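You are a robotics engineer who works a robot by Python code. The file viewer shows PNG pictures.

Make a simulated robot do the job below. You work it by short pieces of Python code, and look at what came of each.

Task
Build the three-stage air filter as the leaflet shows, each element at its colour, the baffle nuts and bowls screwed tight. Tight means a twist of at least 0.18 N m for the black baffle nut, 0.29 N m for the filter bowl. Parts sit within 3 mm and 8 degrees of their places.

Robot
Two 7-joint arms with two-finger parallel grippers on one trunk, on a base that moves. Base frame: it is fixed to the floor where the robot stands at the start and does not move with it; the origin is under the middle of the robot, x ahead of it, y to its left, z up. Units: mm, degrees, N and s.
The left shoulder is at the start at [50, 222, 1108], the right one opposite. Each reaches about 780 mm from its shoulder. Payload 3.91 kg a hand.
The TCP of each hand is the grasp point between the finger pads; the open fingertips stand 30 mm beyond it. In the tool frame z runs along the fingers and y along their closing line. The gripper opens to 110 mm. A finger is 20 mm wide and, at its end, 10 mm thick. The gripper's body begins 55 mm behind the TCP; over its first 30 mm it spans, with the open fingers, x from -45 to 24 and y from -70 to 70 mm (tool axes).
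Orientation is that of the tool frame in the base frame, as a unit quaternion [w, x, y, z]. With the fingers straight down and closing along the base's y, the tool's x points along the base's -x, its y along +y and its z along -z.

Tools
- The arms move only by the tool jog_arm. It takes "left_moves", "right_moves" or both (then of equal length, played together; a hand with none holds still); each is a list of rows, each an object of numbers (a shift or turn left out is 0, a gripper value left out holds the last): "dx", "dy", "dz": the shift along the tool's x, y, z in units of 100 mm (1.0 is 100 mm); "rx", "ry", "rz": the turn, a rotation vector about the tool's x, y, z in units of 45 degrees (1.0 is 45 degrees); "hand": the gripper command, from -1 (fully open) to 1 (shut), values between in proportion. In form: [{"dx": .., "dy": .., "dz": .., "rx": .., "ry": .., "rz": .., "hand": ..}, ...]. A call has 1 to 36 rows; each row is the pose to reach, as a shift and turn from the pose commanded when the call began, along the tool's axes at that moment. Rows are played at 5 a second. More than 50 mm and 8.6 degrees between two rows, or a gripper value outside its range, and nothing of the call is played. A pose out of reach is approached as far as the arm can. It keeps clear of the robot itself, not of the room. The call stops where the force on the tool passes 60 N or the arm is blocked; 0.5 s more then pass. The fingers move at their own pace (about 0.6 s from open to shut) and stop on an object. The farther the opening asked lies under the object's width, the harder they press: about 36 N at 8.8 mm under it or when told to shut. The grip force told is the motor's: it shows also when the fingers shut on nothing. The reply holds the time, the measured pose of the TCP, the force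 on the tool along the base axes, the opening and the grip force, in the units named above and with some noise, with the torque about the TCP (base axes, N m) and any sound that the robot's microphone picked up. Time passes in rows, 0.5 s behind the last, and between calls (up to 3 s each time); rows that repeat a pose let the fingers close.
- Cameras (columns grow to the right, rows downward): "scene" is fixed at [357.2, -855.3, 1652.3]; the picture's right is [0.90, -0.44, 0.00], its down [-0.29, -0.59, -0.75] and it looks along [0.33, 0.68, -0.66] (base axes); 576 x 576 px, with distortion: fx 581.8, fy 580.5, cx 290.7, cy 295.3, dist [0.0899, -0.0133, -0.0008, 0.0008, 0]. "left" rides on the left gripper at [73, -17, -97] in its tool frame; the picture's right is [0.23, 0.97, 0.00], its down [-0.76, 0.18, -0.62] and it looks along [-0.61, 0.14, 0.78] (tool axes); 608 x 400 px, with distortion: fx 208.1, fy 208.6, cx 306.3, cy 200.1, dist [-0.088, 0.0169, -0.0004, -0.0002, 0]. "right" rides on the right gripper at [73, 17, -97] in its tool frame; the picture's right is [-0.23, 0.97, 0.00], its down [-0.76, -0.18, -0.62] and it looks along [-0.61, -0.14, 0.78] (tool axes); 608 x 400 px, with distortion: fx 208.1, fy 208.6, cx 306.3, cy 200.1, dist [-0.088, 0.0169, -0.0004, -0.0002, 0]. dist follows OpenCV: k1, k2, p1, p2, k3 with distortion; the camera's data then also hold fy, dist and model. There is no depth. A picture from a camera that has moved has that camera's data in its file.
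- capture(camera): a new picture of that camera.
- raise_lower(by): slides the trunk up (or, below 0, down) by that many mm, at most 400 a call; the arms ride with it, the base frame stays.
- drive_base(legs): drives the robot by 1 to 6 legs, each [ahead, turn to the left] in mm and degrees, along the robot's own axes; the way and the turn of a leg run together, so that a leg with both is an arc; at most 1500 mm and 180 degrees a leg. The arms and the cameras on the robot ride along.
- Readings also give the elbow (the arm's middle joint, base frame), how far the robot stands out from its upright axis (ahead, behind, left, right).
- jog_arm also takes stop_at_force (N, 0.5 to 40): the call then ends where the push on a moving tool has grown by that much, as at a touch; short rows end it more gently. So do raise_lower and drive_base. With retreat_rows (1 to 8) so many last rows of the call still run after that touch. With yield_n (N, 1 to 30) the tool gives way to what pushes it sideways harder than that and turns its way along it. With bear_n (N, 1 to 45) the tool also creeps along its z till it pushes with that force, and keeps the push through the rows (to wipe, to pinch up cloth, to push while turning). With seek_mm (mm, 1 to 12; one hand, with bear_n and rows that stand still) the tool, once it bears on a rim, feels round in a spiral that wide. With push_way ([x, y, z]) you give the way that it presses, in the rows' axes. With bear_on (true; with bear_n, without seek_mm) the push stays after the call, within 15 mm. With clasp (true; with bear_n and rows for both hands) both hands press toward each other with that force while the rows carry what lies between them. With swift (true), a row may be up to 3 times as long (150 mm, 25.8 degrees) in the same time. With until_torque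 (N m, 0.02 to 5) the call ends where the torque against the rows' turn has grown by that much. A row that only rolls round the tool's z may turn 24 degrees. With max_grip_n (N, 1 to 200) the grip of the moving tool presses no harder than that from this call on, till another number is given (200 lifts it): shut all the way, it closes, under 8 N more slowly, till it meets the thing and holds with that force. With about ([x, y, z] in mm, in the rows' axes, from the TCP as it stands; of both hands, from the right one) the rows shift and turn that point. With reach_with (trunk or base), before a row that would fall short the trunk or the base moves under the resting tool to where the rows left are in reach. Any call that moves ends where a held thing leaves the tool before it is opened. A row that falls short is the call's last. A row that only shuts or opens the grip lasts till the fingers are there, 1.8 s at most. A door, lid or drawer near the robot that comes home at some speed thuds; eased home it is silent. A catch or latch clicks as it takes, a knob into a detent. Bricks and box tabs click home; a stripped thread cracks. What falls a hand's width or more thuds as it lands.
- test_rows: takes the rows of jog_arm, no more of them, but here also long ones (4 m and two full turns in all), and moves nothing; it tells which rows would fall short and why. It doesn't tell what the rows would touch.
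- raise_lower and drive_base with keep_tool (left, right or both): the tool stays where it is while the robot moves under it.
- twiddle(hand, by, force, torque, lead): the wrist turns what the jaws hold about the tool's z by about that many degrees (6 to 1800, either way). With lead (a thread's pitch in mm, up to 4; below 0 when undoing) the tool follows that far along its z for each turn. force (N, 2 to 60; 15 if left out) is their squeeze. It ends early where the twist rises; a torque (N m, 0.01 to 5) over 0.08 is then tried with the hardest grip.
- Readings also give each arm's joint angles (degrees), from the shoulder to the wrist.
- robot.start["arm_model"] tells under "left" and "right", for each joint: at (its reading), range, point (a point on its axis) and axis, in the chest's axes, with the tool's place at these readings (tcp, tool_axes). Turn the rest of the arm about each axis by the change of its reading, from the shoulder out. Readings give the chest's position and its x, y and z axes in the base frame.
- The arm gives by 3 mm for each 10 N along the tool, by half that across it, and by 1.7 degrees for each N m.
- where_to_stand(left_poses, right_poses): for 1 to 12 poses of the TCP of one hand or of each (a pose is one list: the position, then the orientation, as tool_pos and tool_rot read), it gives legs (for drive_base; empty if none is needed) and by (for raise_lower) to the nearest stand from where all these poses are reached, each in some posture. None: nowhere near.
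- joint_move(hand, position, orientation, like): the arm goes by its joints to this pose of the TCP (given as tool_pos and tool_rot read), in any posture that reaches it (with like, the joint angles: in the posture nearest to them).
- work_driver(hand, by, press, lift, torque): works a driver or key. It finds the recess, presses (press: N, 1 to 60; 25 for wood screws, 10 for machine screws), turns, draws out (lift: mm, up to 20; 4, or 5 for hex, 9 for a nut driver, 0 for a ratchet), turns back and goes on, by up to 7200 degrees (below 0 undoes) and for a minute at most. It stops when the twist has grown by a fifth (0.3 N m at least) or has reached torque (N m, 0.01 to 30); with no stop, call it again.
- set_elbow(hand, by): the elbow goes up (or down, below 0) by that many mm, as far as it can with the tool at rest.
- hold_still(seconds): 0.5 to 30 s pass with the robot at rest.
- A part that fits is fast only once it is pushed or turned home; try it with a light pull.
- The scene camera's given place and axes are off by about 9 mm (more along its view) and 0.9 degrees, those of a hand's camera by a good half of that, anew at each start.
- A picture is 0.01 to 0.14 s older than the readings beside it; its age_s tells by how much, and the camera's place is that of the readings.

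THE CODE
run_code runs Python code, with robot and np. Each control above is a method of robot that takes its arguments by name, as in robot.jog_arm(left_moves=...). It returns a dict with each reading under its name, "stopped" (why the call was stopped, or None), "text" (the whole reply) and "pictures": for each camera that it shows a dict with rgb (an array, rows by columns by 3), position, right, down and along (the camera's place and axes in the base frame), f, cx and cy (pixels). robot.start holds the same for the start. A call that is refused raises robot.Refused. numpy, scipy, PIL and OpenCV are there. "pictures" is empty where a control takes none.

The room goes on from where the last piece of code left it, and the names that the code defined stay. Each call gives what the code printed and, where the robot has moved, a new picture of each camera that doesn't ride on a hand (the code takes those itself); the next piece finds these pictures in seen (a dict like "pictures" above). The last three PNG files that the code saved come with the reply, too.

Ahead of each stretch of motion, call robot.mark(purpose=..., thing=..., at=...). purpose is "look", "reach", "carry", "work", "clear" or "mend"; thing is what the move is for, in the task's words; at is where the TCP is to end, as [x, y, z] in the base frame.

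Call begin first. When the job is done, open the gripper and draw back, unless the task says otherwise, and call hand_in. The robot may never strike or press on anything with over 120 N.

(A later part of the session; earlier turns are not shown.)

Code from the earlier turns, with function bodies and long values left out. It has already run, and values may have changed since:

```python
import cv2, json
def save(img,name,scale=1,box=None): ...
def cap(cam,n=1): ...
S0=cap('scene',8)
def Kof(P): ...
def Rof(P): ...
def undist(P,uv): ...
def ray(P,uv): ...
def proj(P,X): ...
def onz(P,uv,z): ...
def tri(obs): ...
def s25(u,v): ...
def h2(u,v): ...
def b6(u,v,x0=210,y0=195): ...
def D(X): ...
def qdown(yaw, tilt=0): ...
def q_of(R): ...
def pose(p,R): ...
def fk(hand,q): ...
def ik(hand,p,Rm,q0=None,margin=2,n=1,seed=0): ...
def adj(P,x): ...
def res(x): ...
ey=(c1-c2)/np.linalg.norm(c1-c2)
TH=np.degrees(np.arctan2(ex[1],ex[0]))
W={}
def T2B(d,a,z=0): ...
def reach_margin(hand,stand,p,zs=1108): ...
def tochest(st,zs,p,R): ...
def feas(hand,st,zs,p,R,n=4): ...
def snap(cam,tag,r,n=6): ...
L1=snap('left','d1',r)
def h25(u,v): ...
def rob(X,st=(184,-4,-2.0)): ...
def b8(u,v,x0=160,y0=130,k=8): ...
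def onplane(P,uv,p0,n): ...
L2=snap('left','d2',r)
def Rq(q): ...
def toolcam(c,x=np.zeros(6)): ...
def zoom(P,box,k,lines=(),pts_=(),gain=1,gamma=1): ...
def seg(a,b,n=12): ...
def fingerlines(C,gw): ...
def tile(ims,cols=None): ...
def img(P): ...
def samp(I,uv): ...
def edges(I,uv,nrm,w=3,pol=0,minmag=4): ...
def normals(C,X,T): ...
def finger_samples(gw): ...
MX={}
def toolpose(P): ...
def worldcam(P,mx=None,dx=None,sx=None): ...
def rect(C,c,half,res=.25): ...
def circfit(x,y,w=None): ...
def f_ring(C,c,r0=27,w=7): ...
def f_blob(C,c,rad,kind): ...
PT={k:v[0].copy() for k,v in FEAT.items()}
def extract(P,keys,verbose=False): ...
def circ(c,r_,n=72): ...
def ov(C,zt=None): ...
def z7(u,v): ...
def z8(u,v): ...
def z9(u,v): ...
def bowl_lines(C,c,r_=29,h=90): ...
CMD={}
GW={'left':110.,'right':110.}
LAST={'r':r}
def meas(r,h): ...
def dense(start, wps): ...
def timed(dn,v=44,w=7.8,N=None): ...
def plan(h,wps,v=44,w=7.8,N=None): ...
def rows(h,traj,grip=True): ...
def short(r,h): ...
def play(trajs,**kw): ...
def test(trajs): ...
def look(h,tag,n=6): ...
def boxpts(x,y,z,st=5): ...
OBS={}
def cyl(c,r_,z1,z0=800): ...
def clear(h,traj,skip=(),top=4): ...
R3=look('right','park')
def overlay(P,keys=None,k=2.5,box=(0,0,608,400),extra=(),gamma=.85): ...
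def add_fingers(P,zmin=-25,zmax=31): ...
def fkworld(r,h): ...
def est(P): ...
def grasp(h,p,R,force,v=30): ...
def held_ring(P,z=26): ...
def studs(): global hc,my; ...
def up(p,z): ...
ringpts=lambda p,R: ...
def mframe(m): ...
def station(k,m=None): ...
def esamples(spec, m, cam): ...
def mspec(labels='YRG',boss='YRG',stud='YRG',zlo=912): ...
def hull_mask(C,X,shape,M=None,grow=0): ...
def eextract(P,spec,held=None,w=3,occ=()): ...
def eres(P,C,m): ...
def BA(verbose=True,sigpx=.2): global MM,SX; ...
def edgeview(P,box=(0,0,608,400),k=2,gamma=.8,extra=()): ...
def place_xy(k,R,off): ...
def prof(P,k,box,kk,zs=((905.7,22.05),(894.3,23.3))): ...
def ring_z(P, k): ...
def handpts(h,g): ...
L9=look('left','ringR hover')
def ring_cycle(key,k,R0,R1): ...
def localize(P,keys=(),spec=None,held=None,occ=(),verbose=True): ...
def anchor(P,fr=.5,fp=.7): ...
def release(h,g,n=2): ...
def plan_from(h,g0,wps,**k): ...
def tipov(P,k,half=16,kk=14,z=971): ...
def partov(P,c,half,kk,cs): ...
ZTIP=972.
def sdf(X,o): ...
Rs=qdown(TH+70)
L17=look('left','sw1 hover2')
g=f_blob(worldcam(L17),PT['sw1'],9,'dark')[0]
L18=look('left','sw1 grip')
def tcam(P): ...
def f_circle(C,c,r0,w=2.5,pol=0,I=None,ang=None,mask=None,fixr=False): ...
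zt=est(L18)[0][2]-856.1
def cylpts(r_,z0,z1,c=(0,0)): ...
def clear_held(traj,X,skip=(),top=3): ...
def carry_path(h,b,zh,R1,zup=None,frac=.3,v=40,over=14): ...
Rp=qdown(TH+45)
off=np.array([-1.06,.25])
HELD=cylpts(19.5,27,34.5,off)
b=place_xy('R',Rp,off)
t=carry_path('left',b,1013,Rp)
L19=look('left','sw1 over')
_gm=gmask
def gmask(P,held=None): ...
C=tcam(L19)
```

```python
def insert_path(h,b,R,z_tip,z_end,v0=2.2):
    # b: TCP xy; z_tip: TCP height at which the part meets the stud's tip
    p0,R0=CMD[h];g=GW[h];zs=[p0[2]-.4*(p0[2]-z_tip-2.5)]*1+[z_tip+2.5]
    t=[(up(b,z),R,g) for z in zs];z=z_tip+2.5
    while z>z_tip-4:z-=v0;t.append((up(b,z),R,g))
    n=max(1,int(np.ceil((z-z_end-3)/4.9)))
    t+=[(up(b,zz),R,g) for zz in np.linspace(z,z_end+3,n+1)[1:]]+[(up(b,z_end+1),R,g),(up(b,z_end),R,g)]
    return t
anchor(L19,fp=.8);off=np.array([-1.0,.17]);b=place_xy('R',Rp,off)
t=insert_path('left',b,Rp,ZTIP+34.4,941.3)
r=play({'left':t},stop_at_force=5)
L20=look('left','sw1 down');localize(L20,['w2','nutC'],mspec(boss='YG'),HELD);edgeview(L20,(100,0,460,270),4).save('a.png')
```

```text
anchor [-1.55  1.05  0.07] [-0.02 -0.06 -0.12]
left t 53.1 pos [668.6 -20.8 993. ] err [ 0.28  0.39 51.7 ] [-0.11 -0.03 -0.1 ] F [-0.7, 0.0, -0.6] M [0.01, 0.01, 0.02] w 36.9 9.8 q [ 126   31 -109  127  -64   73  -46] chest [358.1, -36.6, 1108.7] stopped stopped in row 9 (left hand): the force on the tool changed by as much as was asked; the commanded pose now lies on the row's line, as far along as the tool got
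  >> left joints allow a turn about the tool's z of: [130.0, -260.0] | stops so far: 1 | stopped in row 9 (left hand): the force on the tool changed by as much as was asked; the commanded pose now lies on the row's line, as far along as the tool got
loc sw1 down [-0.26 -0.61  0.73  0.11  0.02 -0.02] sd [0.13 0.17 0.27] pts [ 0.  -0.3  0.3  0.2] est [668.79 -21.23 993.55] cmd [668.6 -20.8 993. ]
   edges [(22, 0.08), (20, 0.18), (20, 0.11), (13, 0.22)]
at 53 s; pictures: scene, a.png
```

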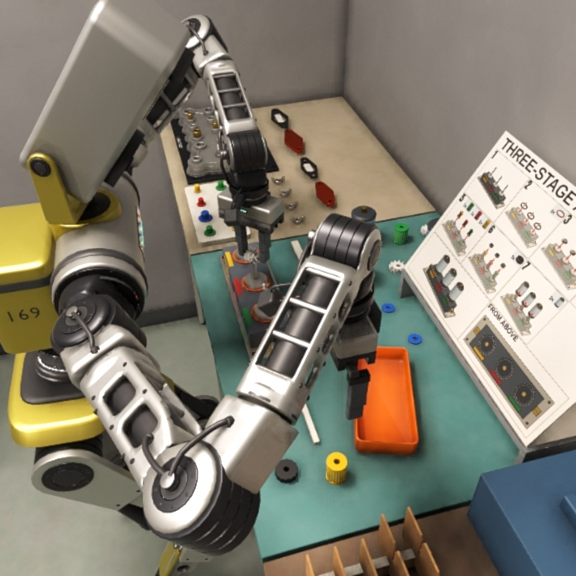

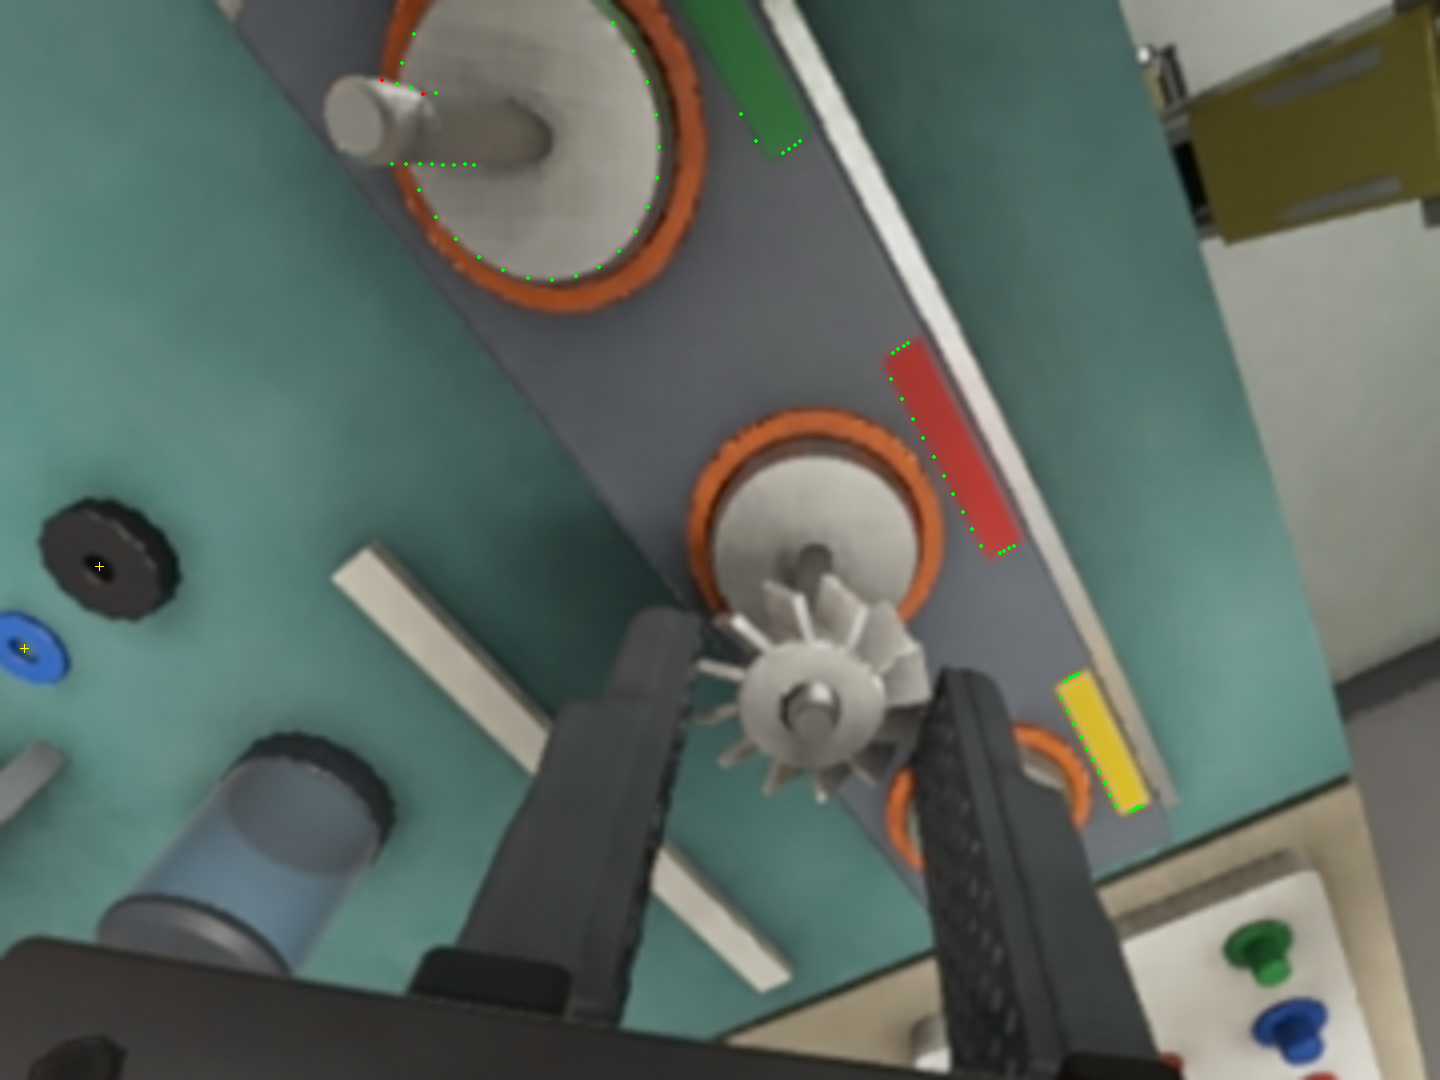

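```python
C=tcam(L20);print(f_circle(C,[*off,27.1],11.9,pol=-1))
tile([zoom(P,(265,135,345,210),9,gamma=.8) for P in(L19,L20)]).save('a.png')
CMD['left']=(est(L20)[0],Rp)
z0=CMD['left'][0][2]
t=[(up(b,z),Rp,0.) for z in [z0+.3,z0-1,z0-3,z0-6]+list(np.linspace(z0-6,944.3,10)[1:])+[942.3,941.3]]
r=play({'left':t},stop_at_force=7)
L21=look('left','sw1 down2');localize(L21,['w2','nutC'],mspec(boss='YG'),HELD);edgeview(L21,(100,0,460,270),4).save('b.png')
```

```text
(array([-0.98,  0.15, 27.1 ]), 11.77, 0.24, 54)
left t 56.4 pos [667.6 -21.4 942.3] err [-0.72 -0.21  1.  ] [-0.11 -0.03 -0.1 ] F [0.3, 0.6, 3.1] M [0.01, 0.02, -0.01] w 36.9 9.9 q [ 120   29 -114  129  -74   68  -42] chest [357.9, -36.6, 1108.8] stopped None
  >> left joints allow a turn about the tool's z of: [130.0, -250.0] | stops so far: 1
loc sw1 down2 [-0.15 -0.18  0.3   0.02  0.05 -0.02] sd [0.07 0.07 0.18] pts [-0.  -0.1  0.2 -0.3] est [667.65 -21.22 942.55] cmd [668.32 -21.19 941.3 ]
   edges [(17, 0.11), (20, 0.1), (17, 0.16), (30, 0.2)]
at 56 s; pictures: scene, a.png, b.png
```

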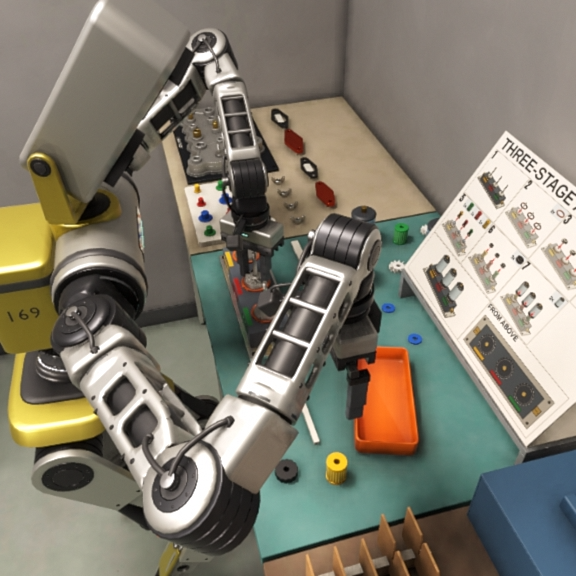

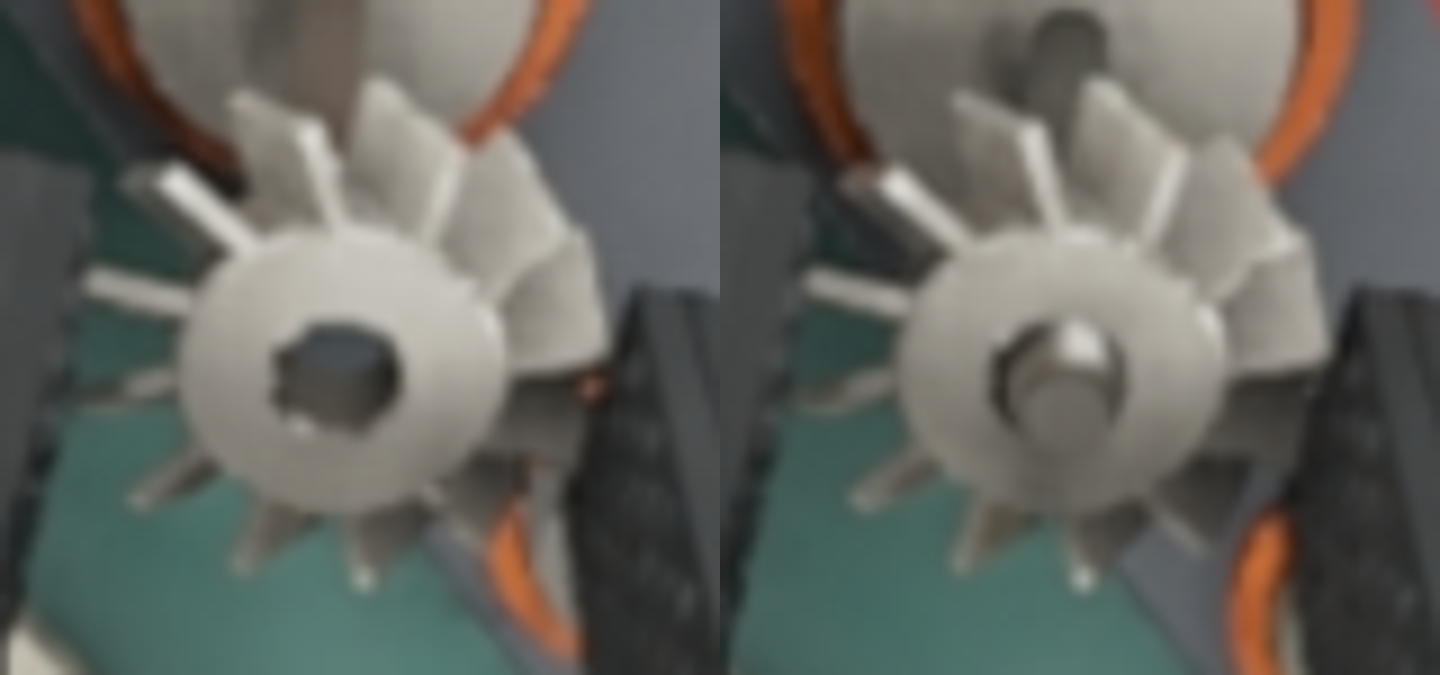

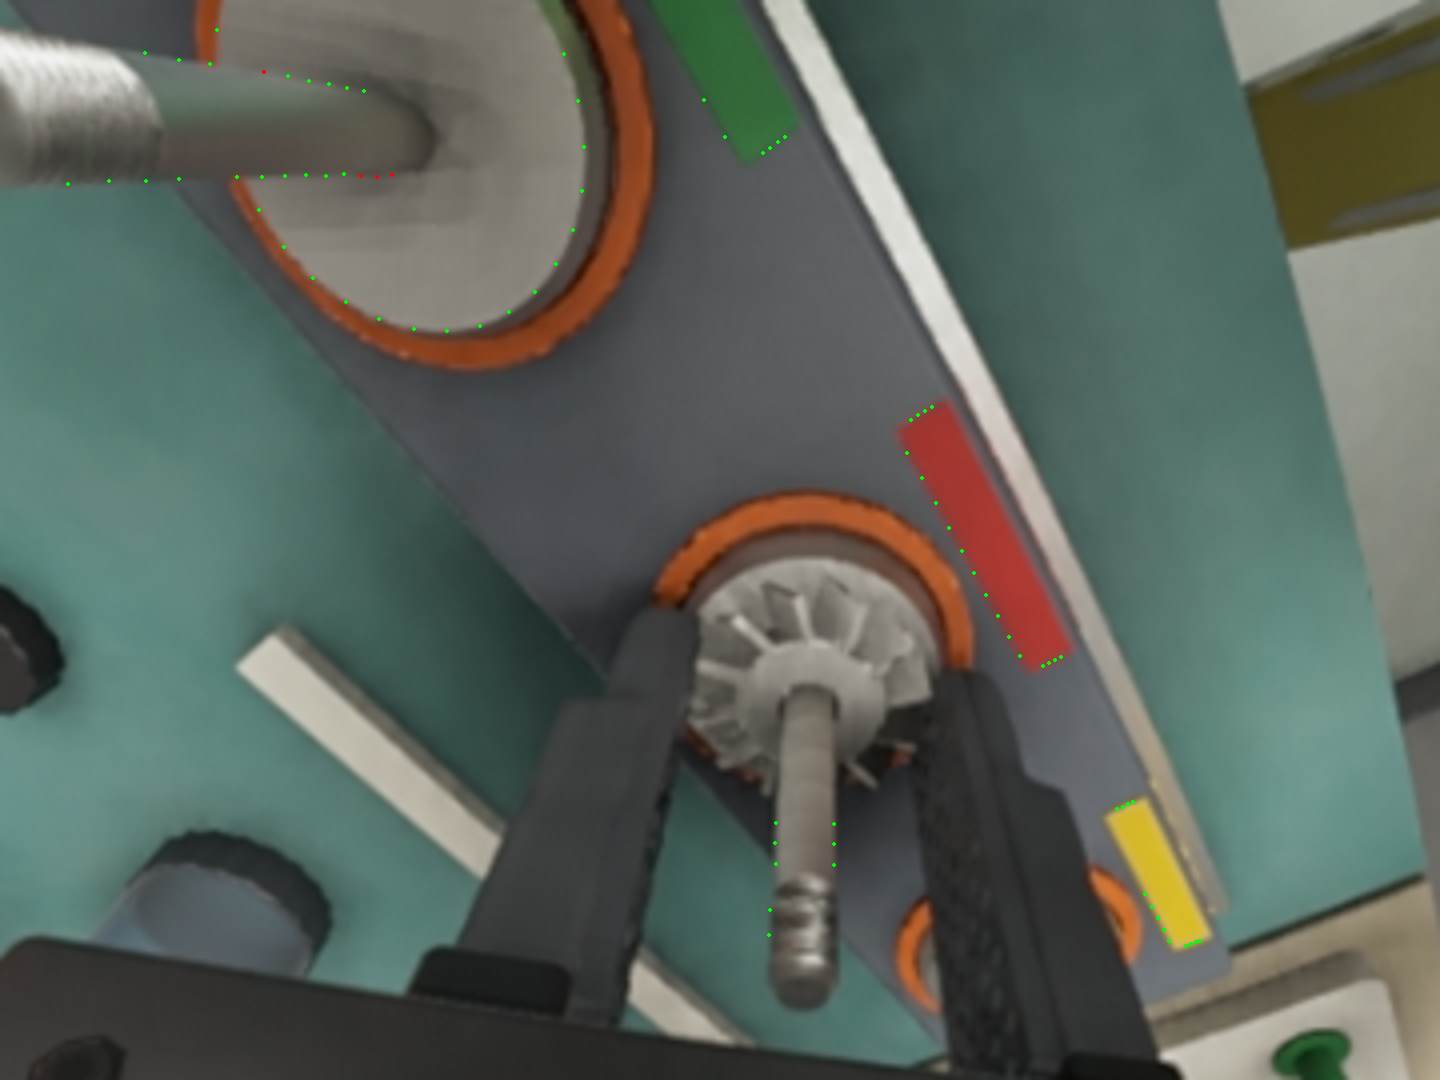

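```python
for nm,o in{'bowl1':[(worldcam(S0),b6(893,301)),(worldcam(L2),h25(680,373)),(worldcam(L1),b8(455,597)),(worldcam(L9),h2(172,394)),(worldcam(R3),h2(1157,383))],'bowl2':[(worldcam(S0),b6(926,75)),(worldcam(L2),h25(807,455)),(worldcam(L1),b8(790,807))],'bowl3':[(worldcam(L2),h25(694,544)),(worldcam(L1),b8(487,965)),(worldcam(R3),h2(1076,521)),(worldcam(L9),h2(14,603))]}.items():
    X,e=tri(o);print(nm,X,e,D(X));W[nm]=X
for i in(1,2,3):
    OBS['bowl%d'%i]=cyl(W['bowl%d'%i],28.5,932);OBS['bowl%dd'%i]=cyl(W['bowl%d'%i],6,945)
for yaw in(-20,-10,0,10,20,30,45,60,75,90):
    print(yaw,end=' ');clear('left',[(up(PT['sw2'],882),qdown(TH+yaw),54)],skip=('sw2',))
```

```text
bowl1 [876.77 -62.07 944.01] [0.9, 0.3, 0.7, 1.0, 1.2] depth 324 along -192
bowl2 [957.85  50.08 942.64] [0.6, 0.9, 1.4] depth 383 along -67
bowl3 [1072.95  -65.6   943.03] [1.5, 1.0, 0.2, 1.9] depth 517 along -160
-20 clear: leaf/body 4, bowl1d/cam 15, bowl3/body 21, bowl2/body 26
-10 clear: leaf/body 5, bowl1d/cam 15, bowl2/body 16, bowl3/body 24
0 clear: leaf/body 8, bowl2/body 12, bowl1d/cam 15, bowl3/body 27
10 clear: leaf/body 5, bowl2/body 14, bowl1d/cam 15, bowl3/body 28
20 clear: leaf/body 4, bowl2/body 16, bowl1d/cam 16, bowl3/body 27
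30 clear: leaf/body 5, bowl2/body 14, leaf/cam 23, bowl3/body 24
45 clear: leaf/cam 8, leaf/body 11, bowl2/body 13, bowl3/body 20
60 clear: leaf/cam -6, bowl3/body 8, bowl1/body 13, leaf/body 23
75 clear: leaf/cam -22, bowl1/body 5, bowl3/body 5, bowl3d/body 12
90 clear: leaf/cam -27, bowl3/body 5, bowl1/body 5, bowl3d/body 13
at 56 s; pictures: none, as the robot has not moved
```

```python
CMD['left']=(est(L21)[0]-[0,0,1],Rp)
R0_=qdown(TH);p0=CMD['left'][0];g=PT['sw2']
t=release('left',46,1)+plan_from('left',46,[(up(p0,1028),None,None,24),(up(g,998),R0_,54,35),(up(g,922),None,None)],v=40)
test({'left':t});clear('left',t[3:],top=6)
test({'left':plan('left',[(up(g,998),R0_,None),(up(g,882),None,None)])})
```

```text
test: 16 rows; every row is in reach
clear: leaf/body 8, studR/fingers 22, bowl1d/fingers 31, sw2/fingers 34, leaf/fingers 38, bowl1/fingers 41
test: 13 rows; every row is in reach
at 56 s; pictures: scene
```

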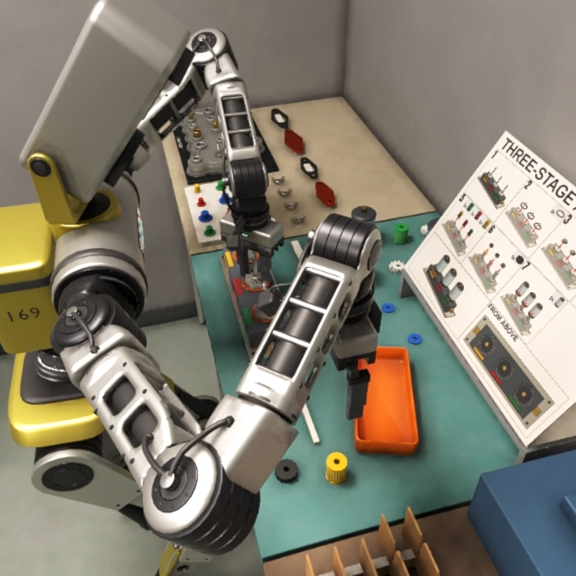

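```python
t=release('left',46,1)+plan_from('left',46,[(up(p0,1028),None,None,24),(up(g+14*ey,998),R0_,54,35),(up(g+3*ey,922),None,None)],v=35)
clear('left',t[3:],top=6)
robot.mark(purpose='reach',thing='second swirl disc',at=[980,-64,882])
r=play({'left':t})
L22=look('left','sw2 hover');localize(L22,['sw2']);overlay(L22,k=2).save('l.png')
```

```text
clear: leaf/body 11, studR/fingers 21, bowl1d/fingers 30, sw2/fingers 34, bowl2/fingers 40, leaf/fingers 41
left t 61.1 pos [980.8 -61.1 922. ] err [0.7  0.22 0.  ] [ 0.21 -0.25 -0.21] F [-0.9, -0.5, 0.6] M [0.01, -0.03, -0.03] w 55.4 0.1 q [  95    3 -106   32  -74   86 -151] chest [358.4, -34.8, 1109.6] stopped None
  >> left joints allow a turn about the tool's z of: [20.0, -330.0] | stops so far: 1
loc sw2 hover [-0.6   0.86 -0.25  0.01  0.01 -0.  ] sd [0.53 0.28 1.03] pts [ 0.2 -0.1] est [980.11 -61.22 921.62] cmd [980.1  -61.32 922.  ]
at 61 s; pictures: scene, l.png
```

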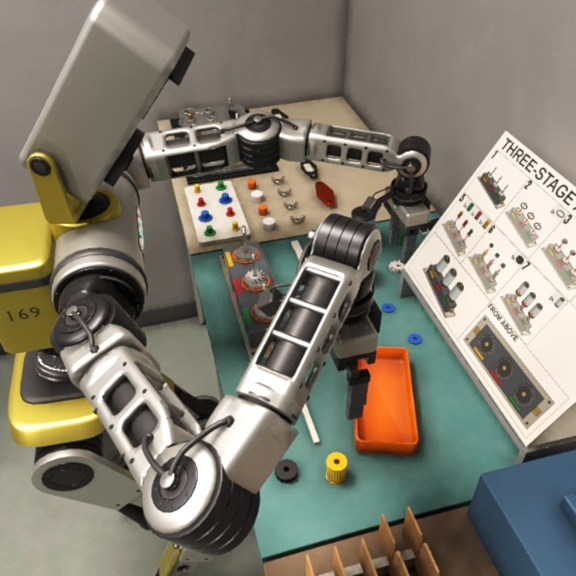

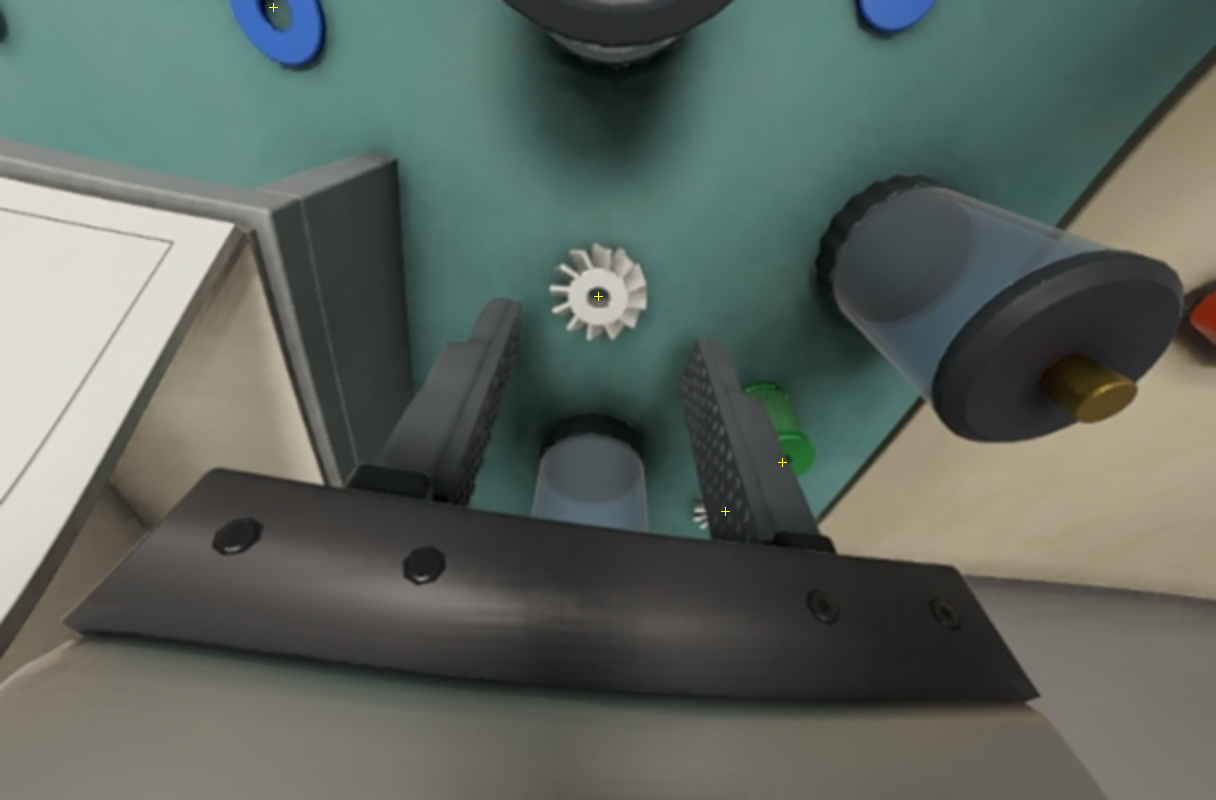

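```python
anchor(L22)
g=f_circle(worldcam(L22),PT['sw2'],11.8,pol=-1);print(g,PT['sw2']);g=g[0]
r=grasp('left',up(g,882.0),R0_,12,v=18)
L23=look('left','sw2 grip');overlay(L23,k=2).save('l.png')
def held_disc(P,c=(0,0),z=26.5):
    C=tcam(P);a=f_circle(C,[*c,z],11.8,pol=-1);b=f_circle(C,a[0],4.55,pol=1);print('hub',a,'hole',b);return a,b
for z in(25,26,27):held_disc(L23,z=z)
print(L23['T'][0])
```

```text
anchor [ 0.01  0.11 -0.38] [ 0.08 -0.18 -0.17]
(array([979.9 , -64.59, 856.1 ]), 11.75, 0.22, 54) [979.55 -64.27 856.1 ]
left t 63.9 pos [980.4 -65.4 881.6] err [ 0.5  -0.81 -0.4 ] [-0.23  0.02 -0.33] F [0.8, 0.2, -1.0] M [0.0, -0.01, 0.0] w 37.0 10.1 q [  90    2 -107   29  -75   82 -152] chest [358.5, -34.8, 1109.6] stopped None
  >> left joints allow a turn about the tool's z of: [20.0, -330.0] | stops so far: 1
hub (array([ 1.14, -0.41, 25.  ]), 11.66, 0.16, 47) hole (array([ 0.92, -0.27, 25.  ]), 4.61, 0.09, 55)
hub (array([ 0.54, -0.28, 26.  ]), 11.76, 0.15, 46) hole (array([ 0.32, -0.15, 26.  ]), 4.65, 0.09, 55)
hub (array([-0.07, -0.16, 27.  ]), 11.87, 0.15, 46) hole (array([-0.29, -0.02, 27.  ]), 4.69, 0.09, 55)
[980.54 -65.2  882.37]
at 64 s; pictures: scene, l.png
```

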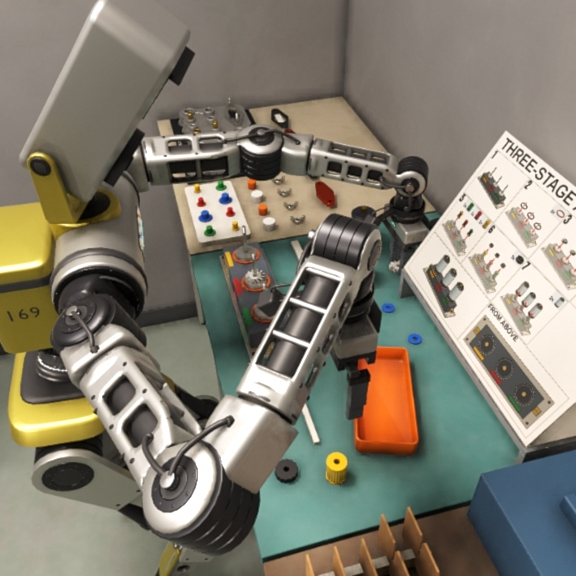

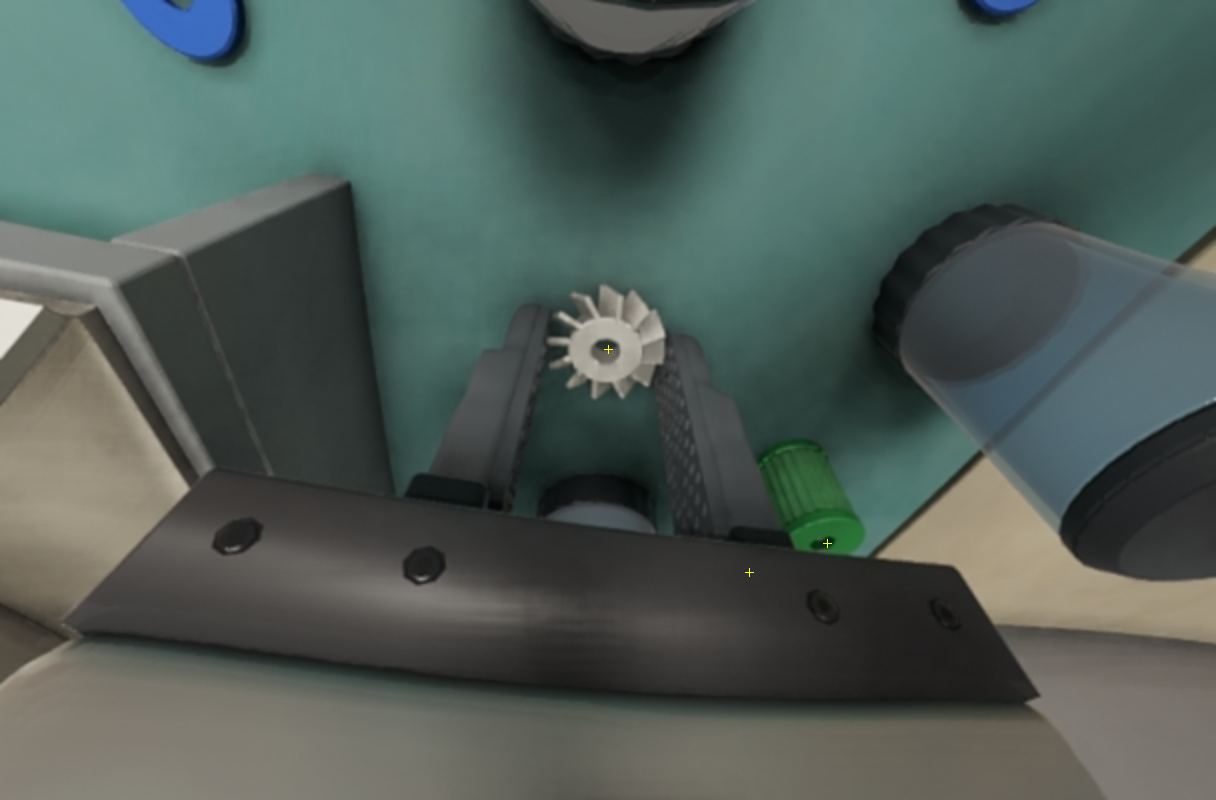

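```python
OBS.pop('sw2');off=np.array([.25,-.15]);HELD=cylpts(19.5,26,35.2,off);p0=CMD['left'][0]
b=place_xy('Y',Rp,off)
t=plan('left',[(up(p0+8*ey,998),None,None,30),(up(.45*p0+.55*b,1028),qdown(TH+20),None,45),(up(b,1027),Rp,None,30),(up(b,1013),None,None)],v=36)
clear('left',[(p,R,37) for p,R,g in t[1:]]);clear_held(t[1:],HELD);test({'left':t})
robot.mark(purpose='carry',thing='second swirl disc onto the yellow stud',at=[685,68,942])
r=play({'left':t})
L24=look('left','sw2 over');localize(L24,['w1','nutC'],mspec(boss='YG',zlo=925),HELD);edgeview(L24).save('l.png');held_disc(L24,off,26.2);print(b)
```

```text
clear: leaf/body 10, studY/fingers 17, bowl1d/fingers 39, bowl2d/body 44
held clear: studY 6, bowl1d 38, bowl1 43
test: 15 rows; every row is in reach
left t 67.3 pos [ 687.7   65.3 1014.5] err [ 2.26 -3.01  1.5 ] [ 0.14 -0.08 -0.21] F [0.9, -0.4, -0.1] M [0.01, 0.01, -0.02] w 37.0 10.3 q [ 129   52 -110  133  -65   83  -58] chest [358.8, -34.7, 1108.0] stopped None
  >> left joints allow a turn about the tool's z of: [120.0, -240.0] | stops so far: 1
loc sw2 over [-1.28  0.28  0.1   0.03  0.02 -0.04] sd [0.17 0.19 0.39] pts [ 0.4 -0.1 -0.1 -0.2] est [ 686.48   66.49 1014.1 ] cmd [ 685.44   68.31 1013.  ]
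   edges [(15, 0.03), (12, 0.13), (20, 0.09), (20, 0.13)]
hub (array([ 0.38, -0.04, 26.2 ]), 11.79, 0.16, 51) hole (array([ 0.28,  0.03, 26.2 ]), 4.48, 0.08, 56)
[685.44  68.31   0.  ]
at 67 s; pictures: scene, l.png
```

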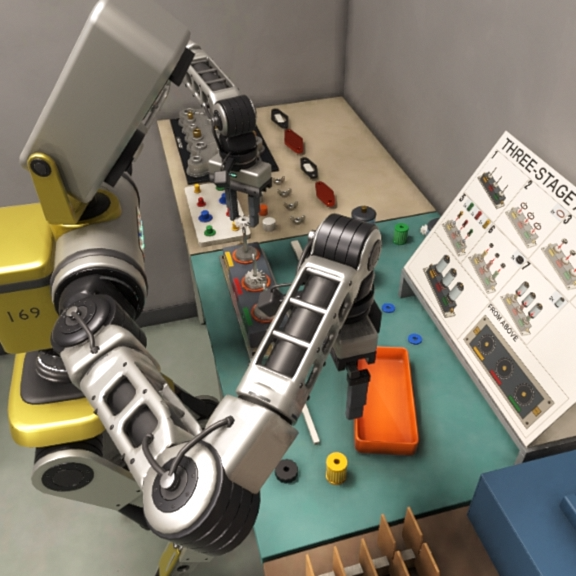

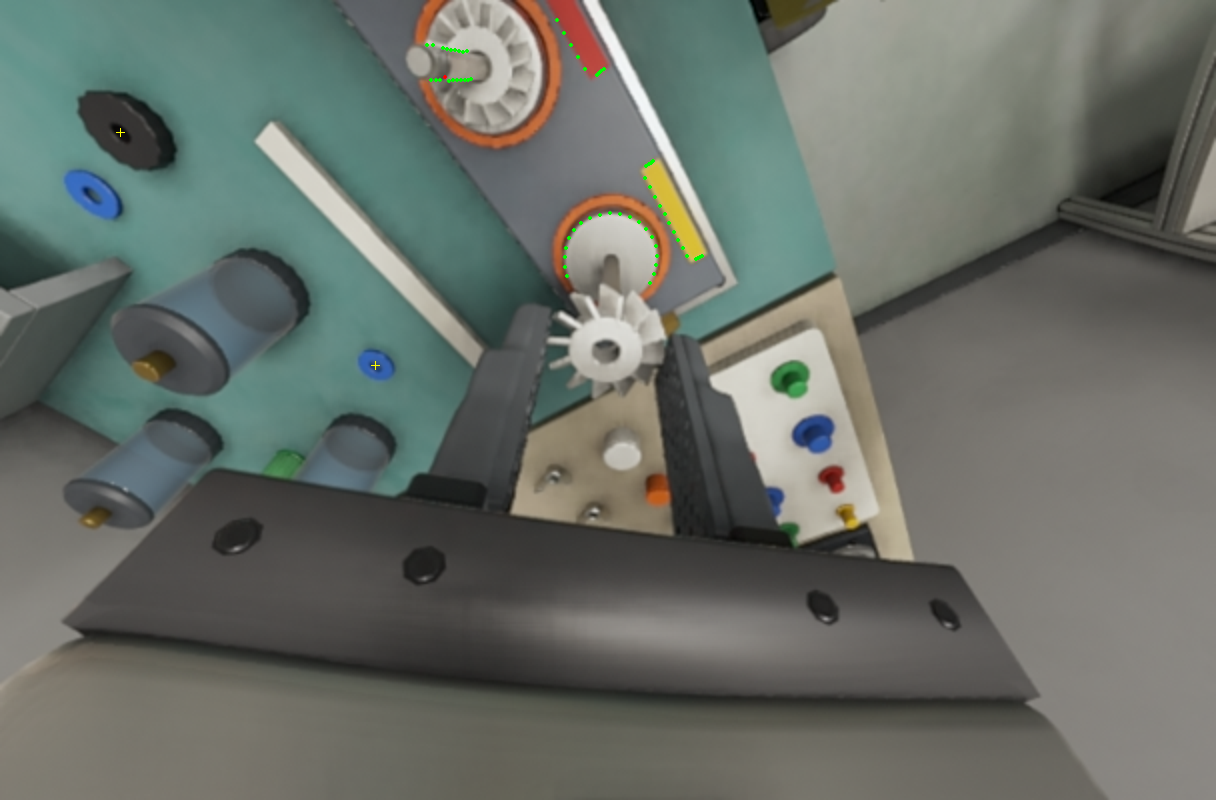

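```python
anchor(L24,fp=.85);off=np.array([.25,0.]);b=place_xy('Y',Rp,off)
t=insert_path('left',b,Rp,ZTIP+35,941.4)
r=play({'left':t},stop_at_force=7)
L25=look('left','sw2 down');localize(L25,['w1','nutC','w2'],mspec(boss='',zlo=925),HELD);edgeview(L25,(100,0,460,270),4).save('a.png');print(b)
```

```text
anchor [ 1.04 -1.81  1.1 ] [ 0.13 -0.09 -0.18]
left t 71.3 pos [686.3  68.4 941.1] err [ 0.78  0.22 -0.3 ] [-0.18  0.18  0.12] F [0.5, -1.7, -0.5] M [-0.05, -0.04, -0.01] w 37.0 10.1 q [ 121   52 -117  137  -79   75  -54] chest [357.2, -34.8, 1108.7] stopped None
  >> left joints allow a turn about the tool's z of: [120.0, -230.0] | stops so far: 1
miss sw2 down nutC
miss sw2 down w2
miss sw2 down nutC
miss sw2 down w2
miss sw2 down nutC
miss sw2 down w2
loc sw2 down [-0.02 -0.14  0.38  0.02 -0.03 -0.03] sd [0.08 0.08 0.33] pts [ 0.1 -0. ] est [685.15  68.69 942.1 ] cmd [685.52  68.18 941.4 ]
   edges [(13, 0.09), (12, 0.15), (22, 0.16)]
[685.52  68.18   0.  ]
at 71 s; pictures: scene, a.png
```

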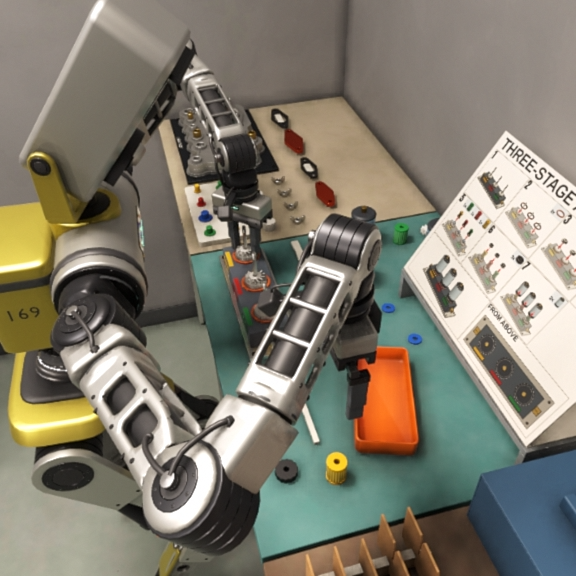

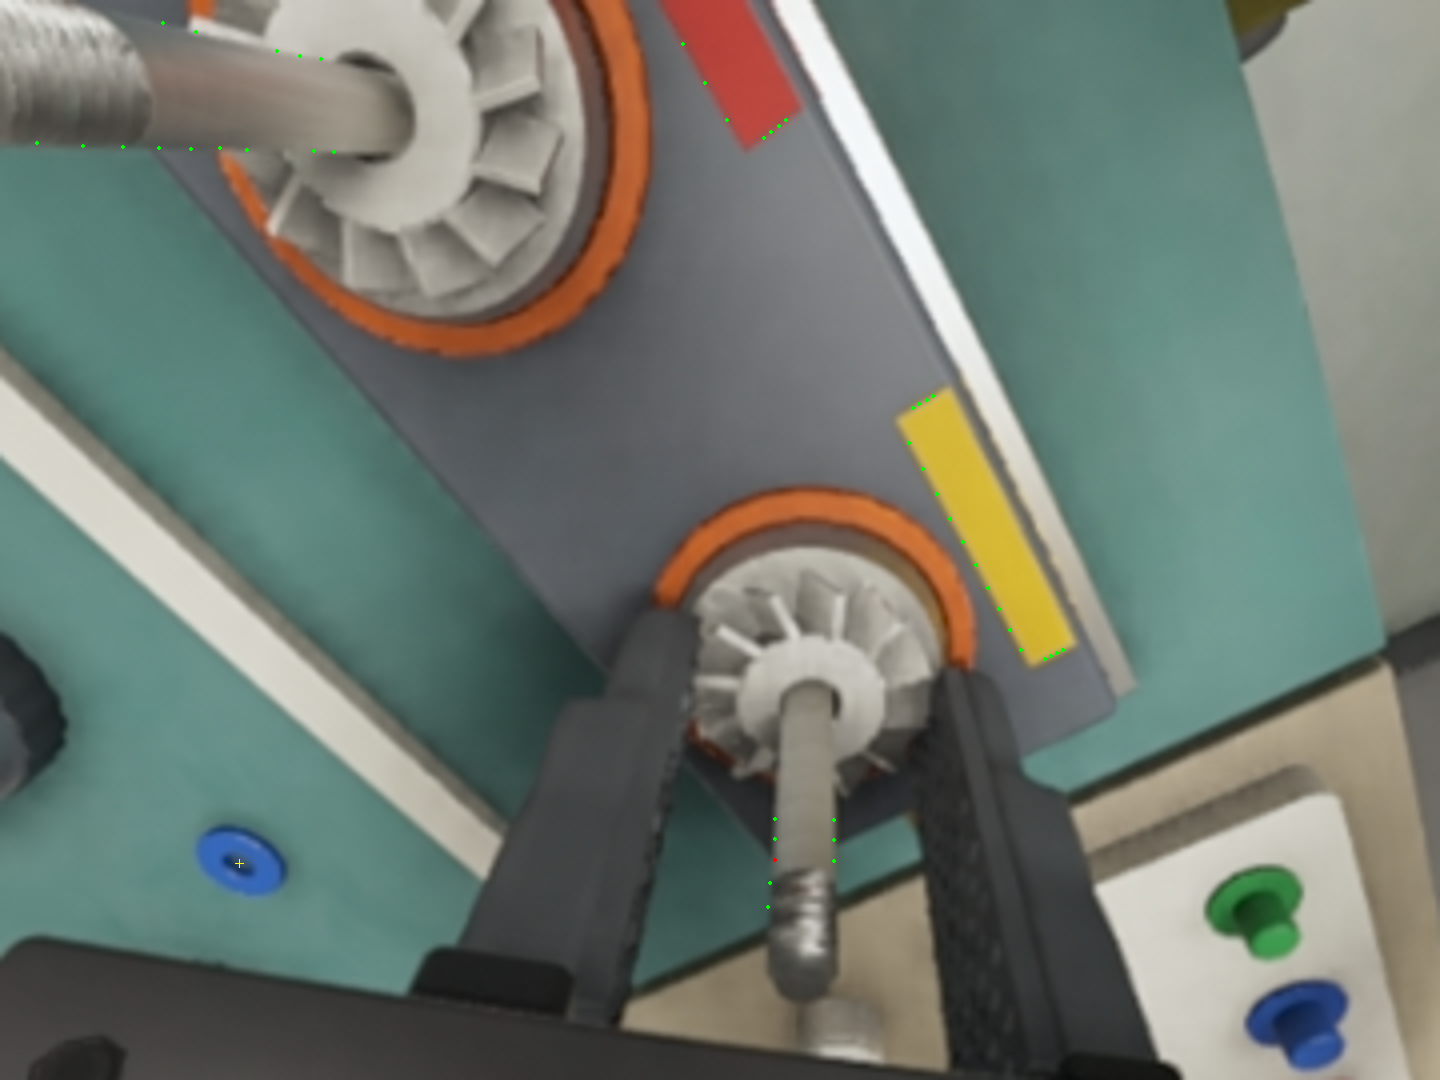

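```python
for yaw in(-15,0,15,30,45,60,90):
    print(yaw,end=' ');clear('left',[(up(PT['sw3'],882),qdown(TH+yaw),54)],skip=('sw3',))
cp=np.array(LAST['r']['chest position']);print(D(cp))
for dh in(-28,-31,-34):
    st=(cp[0],cp[1],-12.4+dh);print('turn',dh)
    for nm,p,yaw in[('sw3',up(PT['sw3'],882),10),('sw3hi',up(PT['sw3'],1000),10),('Glo',up(station('G'),941),0),('Glo',up(station('G'),941),45),('Ghi',up(station('G'),1028),45),('w3',up(PT['w3'],880),0),('w2',up(PT['w2'],880),0)]:
        q,e=feas('left',st,1108,p,qdown(TH+yaw),n=3);print('  ',nm,yaw,np.round(q).astype(int),'e%.0f'%e)
# wall behind the bench
print([D(onz(worldcam(L22),h2(*uv),847.5)) for uv in[(975,577),(1210,598)]],[D(onz(worldcam(L24),h2(*uv),847.5)) for uv in[(45,403),(110,440)]])
print([D(onz(worldcam(S0),s25(*uv),847.5)) for uv in[(858,240),(1088,530)]])
```

```text
-15 clear: bowl3/body 5, bowl3d/body 12, wall/body 13, bowl3/fingers 20
0 clear: bowl3/body 5, bowl3d/body 8, bowl3/fingers 19, wall/body 23
15 clear: bowl3/body 5, wall/body 13, bowl3d/body 17, bowl3/fingers 23
30 clear: wall/body 6, bowl3/body 14, bowl3d/cam 22, bowl3/cam 28
45 clear: wall/body -1, bowl3d/cam 15, bowl3/body 27, bowl3/cam 28
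60 clear: wall/body -7, bowl3d/cam 15, green/fingers 26, wall/fingers 26
90 clear: wall/body -4, green/fingers 16, bowl3d/cam 20, wall/fingers 26
depth -192 along -259
turn -28
   sw3 10 [  91   42 -115   22  -67   82 -162] e0
   sw3hi 10 [ 101   35 -114    8  -71   97 -168] e0
   Glo 0 [ 126   40 -121  139  -75   66  -61] e0
   Glo 45 [ 134   36 -129  139  -72   59  -19] e0
   Ghi 45 [ 145   40 -120  134  -53   71  -28] e0
   w3 0 [ 101   26 -118   70  -72   72 -111] e0
   w2 0 [ 106   44 -121   90  -78   71 -109] e0
turn -31
   sw3 10 [  94   50 -118   32  -68   80 -158] e0
   sw3hi 10 [ 107   47 -116   27  -73   94 -160] e0
   Glo 0 [ 127   44 -122  142  -76   68  -59] e0
   Glo 45 [ 135   40 -130  142  -73   60  -16] e0
   Ghi 45 [ 147   44 -121  137  -54   73  -26] e0
   w3 0 [ 102   31 -119   75  -73   72 -109] e0
   w2 0 [ 107   49 -122   93  -79   71 -107] e0
turn -34
   sw3 10 [  97   56 -120   38  -68   79 -156] e0
   sw3hi 10 [ 110   55 -117   34  -75   94 -157] e0
   Glo 0 [ 126   47 -121  142  -75   70  -59] e8
   Glo 45 [ 85  52 -78 142 -84  98  -9] e8
   Ghi 45 [ 148   47 -122  139  -54   74  -24] e0
   w3 0 [ 104   36 -120   79  -74   71 -107] e0
   w2 0 [ 109   54 -123   97  -81   71 -106] e0
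['depth 602 along 189', 'depth 598 along 483'] ['depth 599 along -249', 'depth 603 along -199']
['depth 605 along 699', 'depth 595 along -2']
at 71 s; pictures: none, as the robot has not moved
```

```python
def xyint(obs):
    A=[];b_=[]
    for P,uv in obs:
        d=ray(P,uv);n=np.array([-d[1],d[0]]);n/=np.linalg.norm(n);A.append(n);b_.append(n@P['position'][:2])
    return np.linalg.lstsq(np.array(A),np.array(b_),rcond=None)[0]
c=xyint([(worldcam(S0),s25(868,60)),(worldcam(S0),s25(862,200)),(worldcam(L2),h25(1420,835)),(worldcam(L2),h25(1300,695))]);print(D(np.r_[c,0]))
def bowlov(P,c,box,k,prof):
    C=worldcam(P);return zoom(P,box,k,[proj(C,circ(up(c,z),r_)) for z,r_ in prof],gamma=.65)
prof_=[(847.5,29),(857,29),(925,27),(932,23.5),(944,5)]
tile([bowlov(L22,W['bowl2'],(400,80,600,230),5,prof_),bowlov(L9,W['bowl1'],(40,85,220,230),5,prof_)],1).save('a.png')
```

```text
depth 633 along 768
at 71 s; pictures: a.png
```

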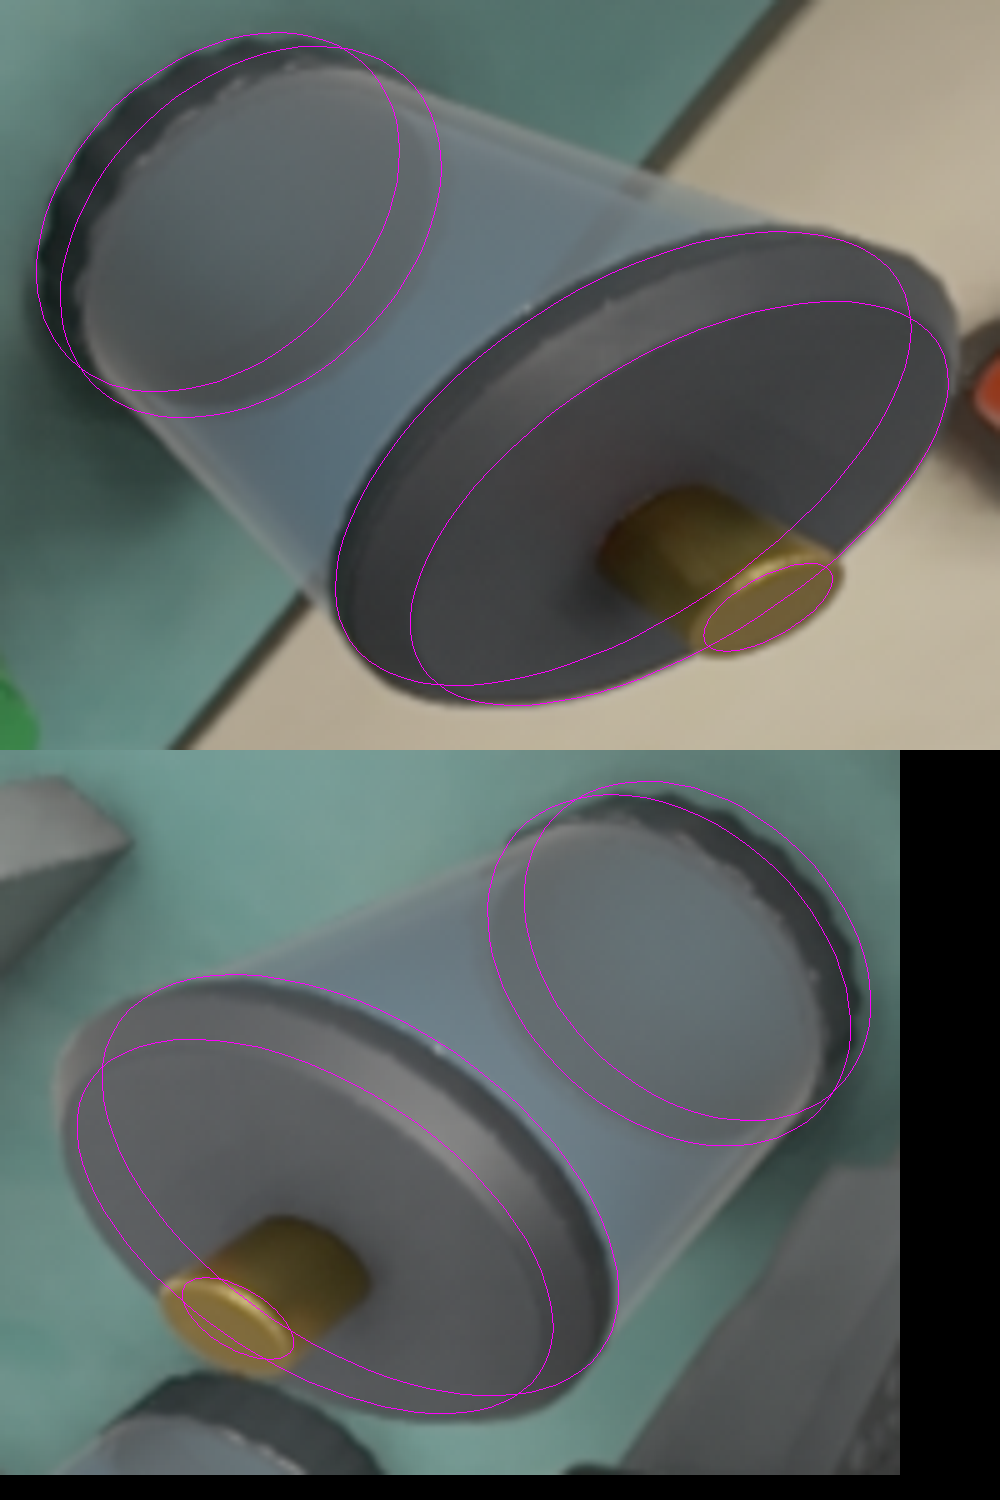

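```python
OBS['wall']=('box',624,900,-2000,2000,3000)
CMD['left']=(est(L25)[0]-[0,0,.3],Rp);p0=CMD['left'][0];R3_=qdown(TH+28)
Q=T2B(405,-72,1008)
t=release('left',46,1)+plan_from('left',46,[(up(p0,1028),None,None,24),(Q,R3_,54)],v=42)
clear('left',t[3:]);test({'left':t})
robot.mark(purpose='reach',thing='third swirl disc',at=[1114,15,882])
r=play({'left':t})
r=robot.drive_base(legs=[[0,-29]],keep_tool='left');LAST['r']=r;print(r['text'])
for h in('left','right'):CMD[h]=meas(r,h)
L26=look('left','F');overlay(L26,k=2).save('l.png')
```

```text
clear: studY/fingers 24, bowl2d/fingers 32, bowl2/fingers 44, studR/fingers 63
test: 13 rows; every row is in reach
left t 74.7 pos [ 979.3   39.6 1005.6] err [ 0.79 -1.29 -2.4 ] [-0.24  0.08 -0.05] F [-0.4, -0.7, 0.6] M [0.0, 0.02, 0.01] w 54.8 0.0 q [ 107   22 -108   50  -70   91 -124] chest [357.1, -34.7, 1108.4] stopped None
  >> left joints allow a turn about the tool's z of: [50.0, -300.0] | stops so far: 1
t: 79.6
left_tool_pos: [978.1, 49.2, 1006.2]
left_tool_rot: [0.001, -0.157, 0.988, -0.001]
left_force: [-0.2, 0.0, 0.3]
left_moment: [-0.01, -0.01, -0.01]
left_grip_width: 55.5
left_grip_force: 0.1
left_joint angles: [124.7, 75.2, -116.2, 88.0, -81.7, 97.6, -109.8]
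left_elbow: [788.0, 261.4, 1153.4]
right_tool_pos: [411.1, -499.4, 1079.3]
right_tool_rot: [-0.002, 0.329, 0.944, 0.001]
right_force: [0.5, 0.4, 0.0]
right_moment: [0.01, -0.03, 0.01]
right_grip_width: 109.8
right_grip_force: 0.2
right_joint angles: [110.2, 71.8, -79.9, 115.1, -70.5, 113.4, -134.3]
right_elbow: [149.0, -514.0, 1148.7]
trunk travel left (down, up): [-350.0, 132.0]
robot x, y, heading: [359.8, -38.3, -40.7]
stands out: [476.0, 293.0, 562.0, 563.0]
chest position: [357.3, -36.0, 1107.8]
chest axes: [[0.7589, -0.6513, 0.0], [0.6513, 0.7589, 0.0], [0.0, 0.0, 1.0]]
stops so far: 1
at 80 s; pictures: scene, l.png
```

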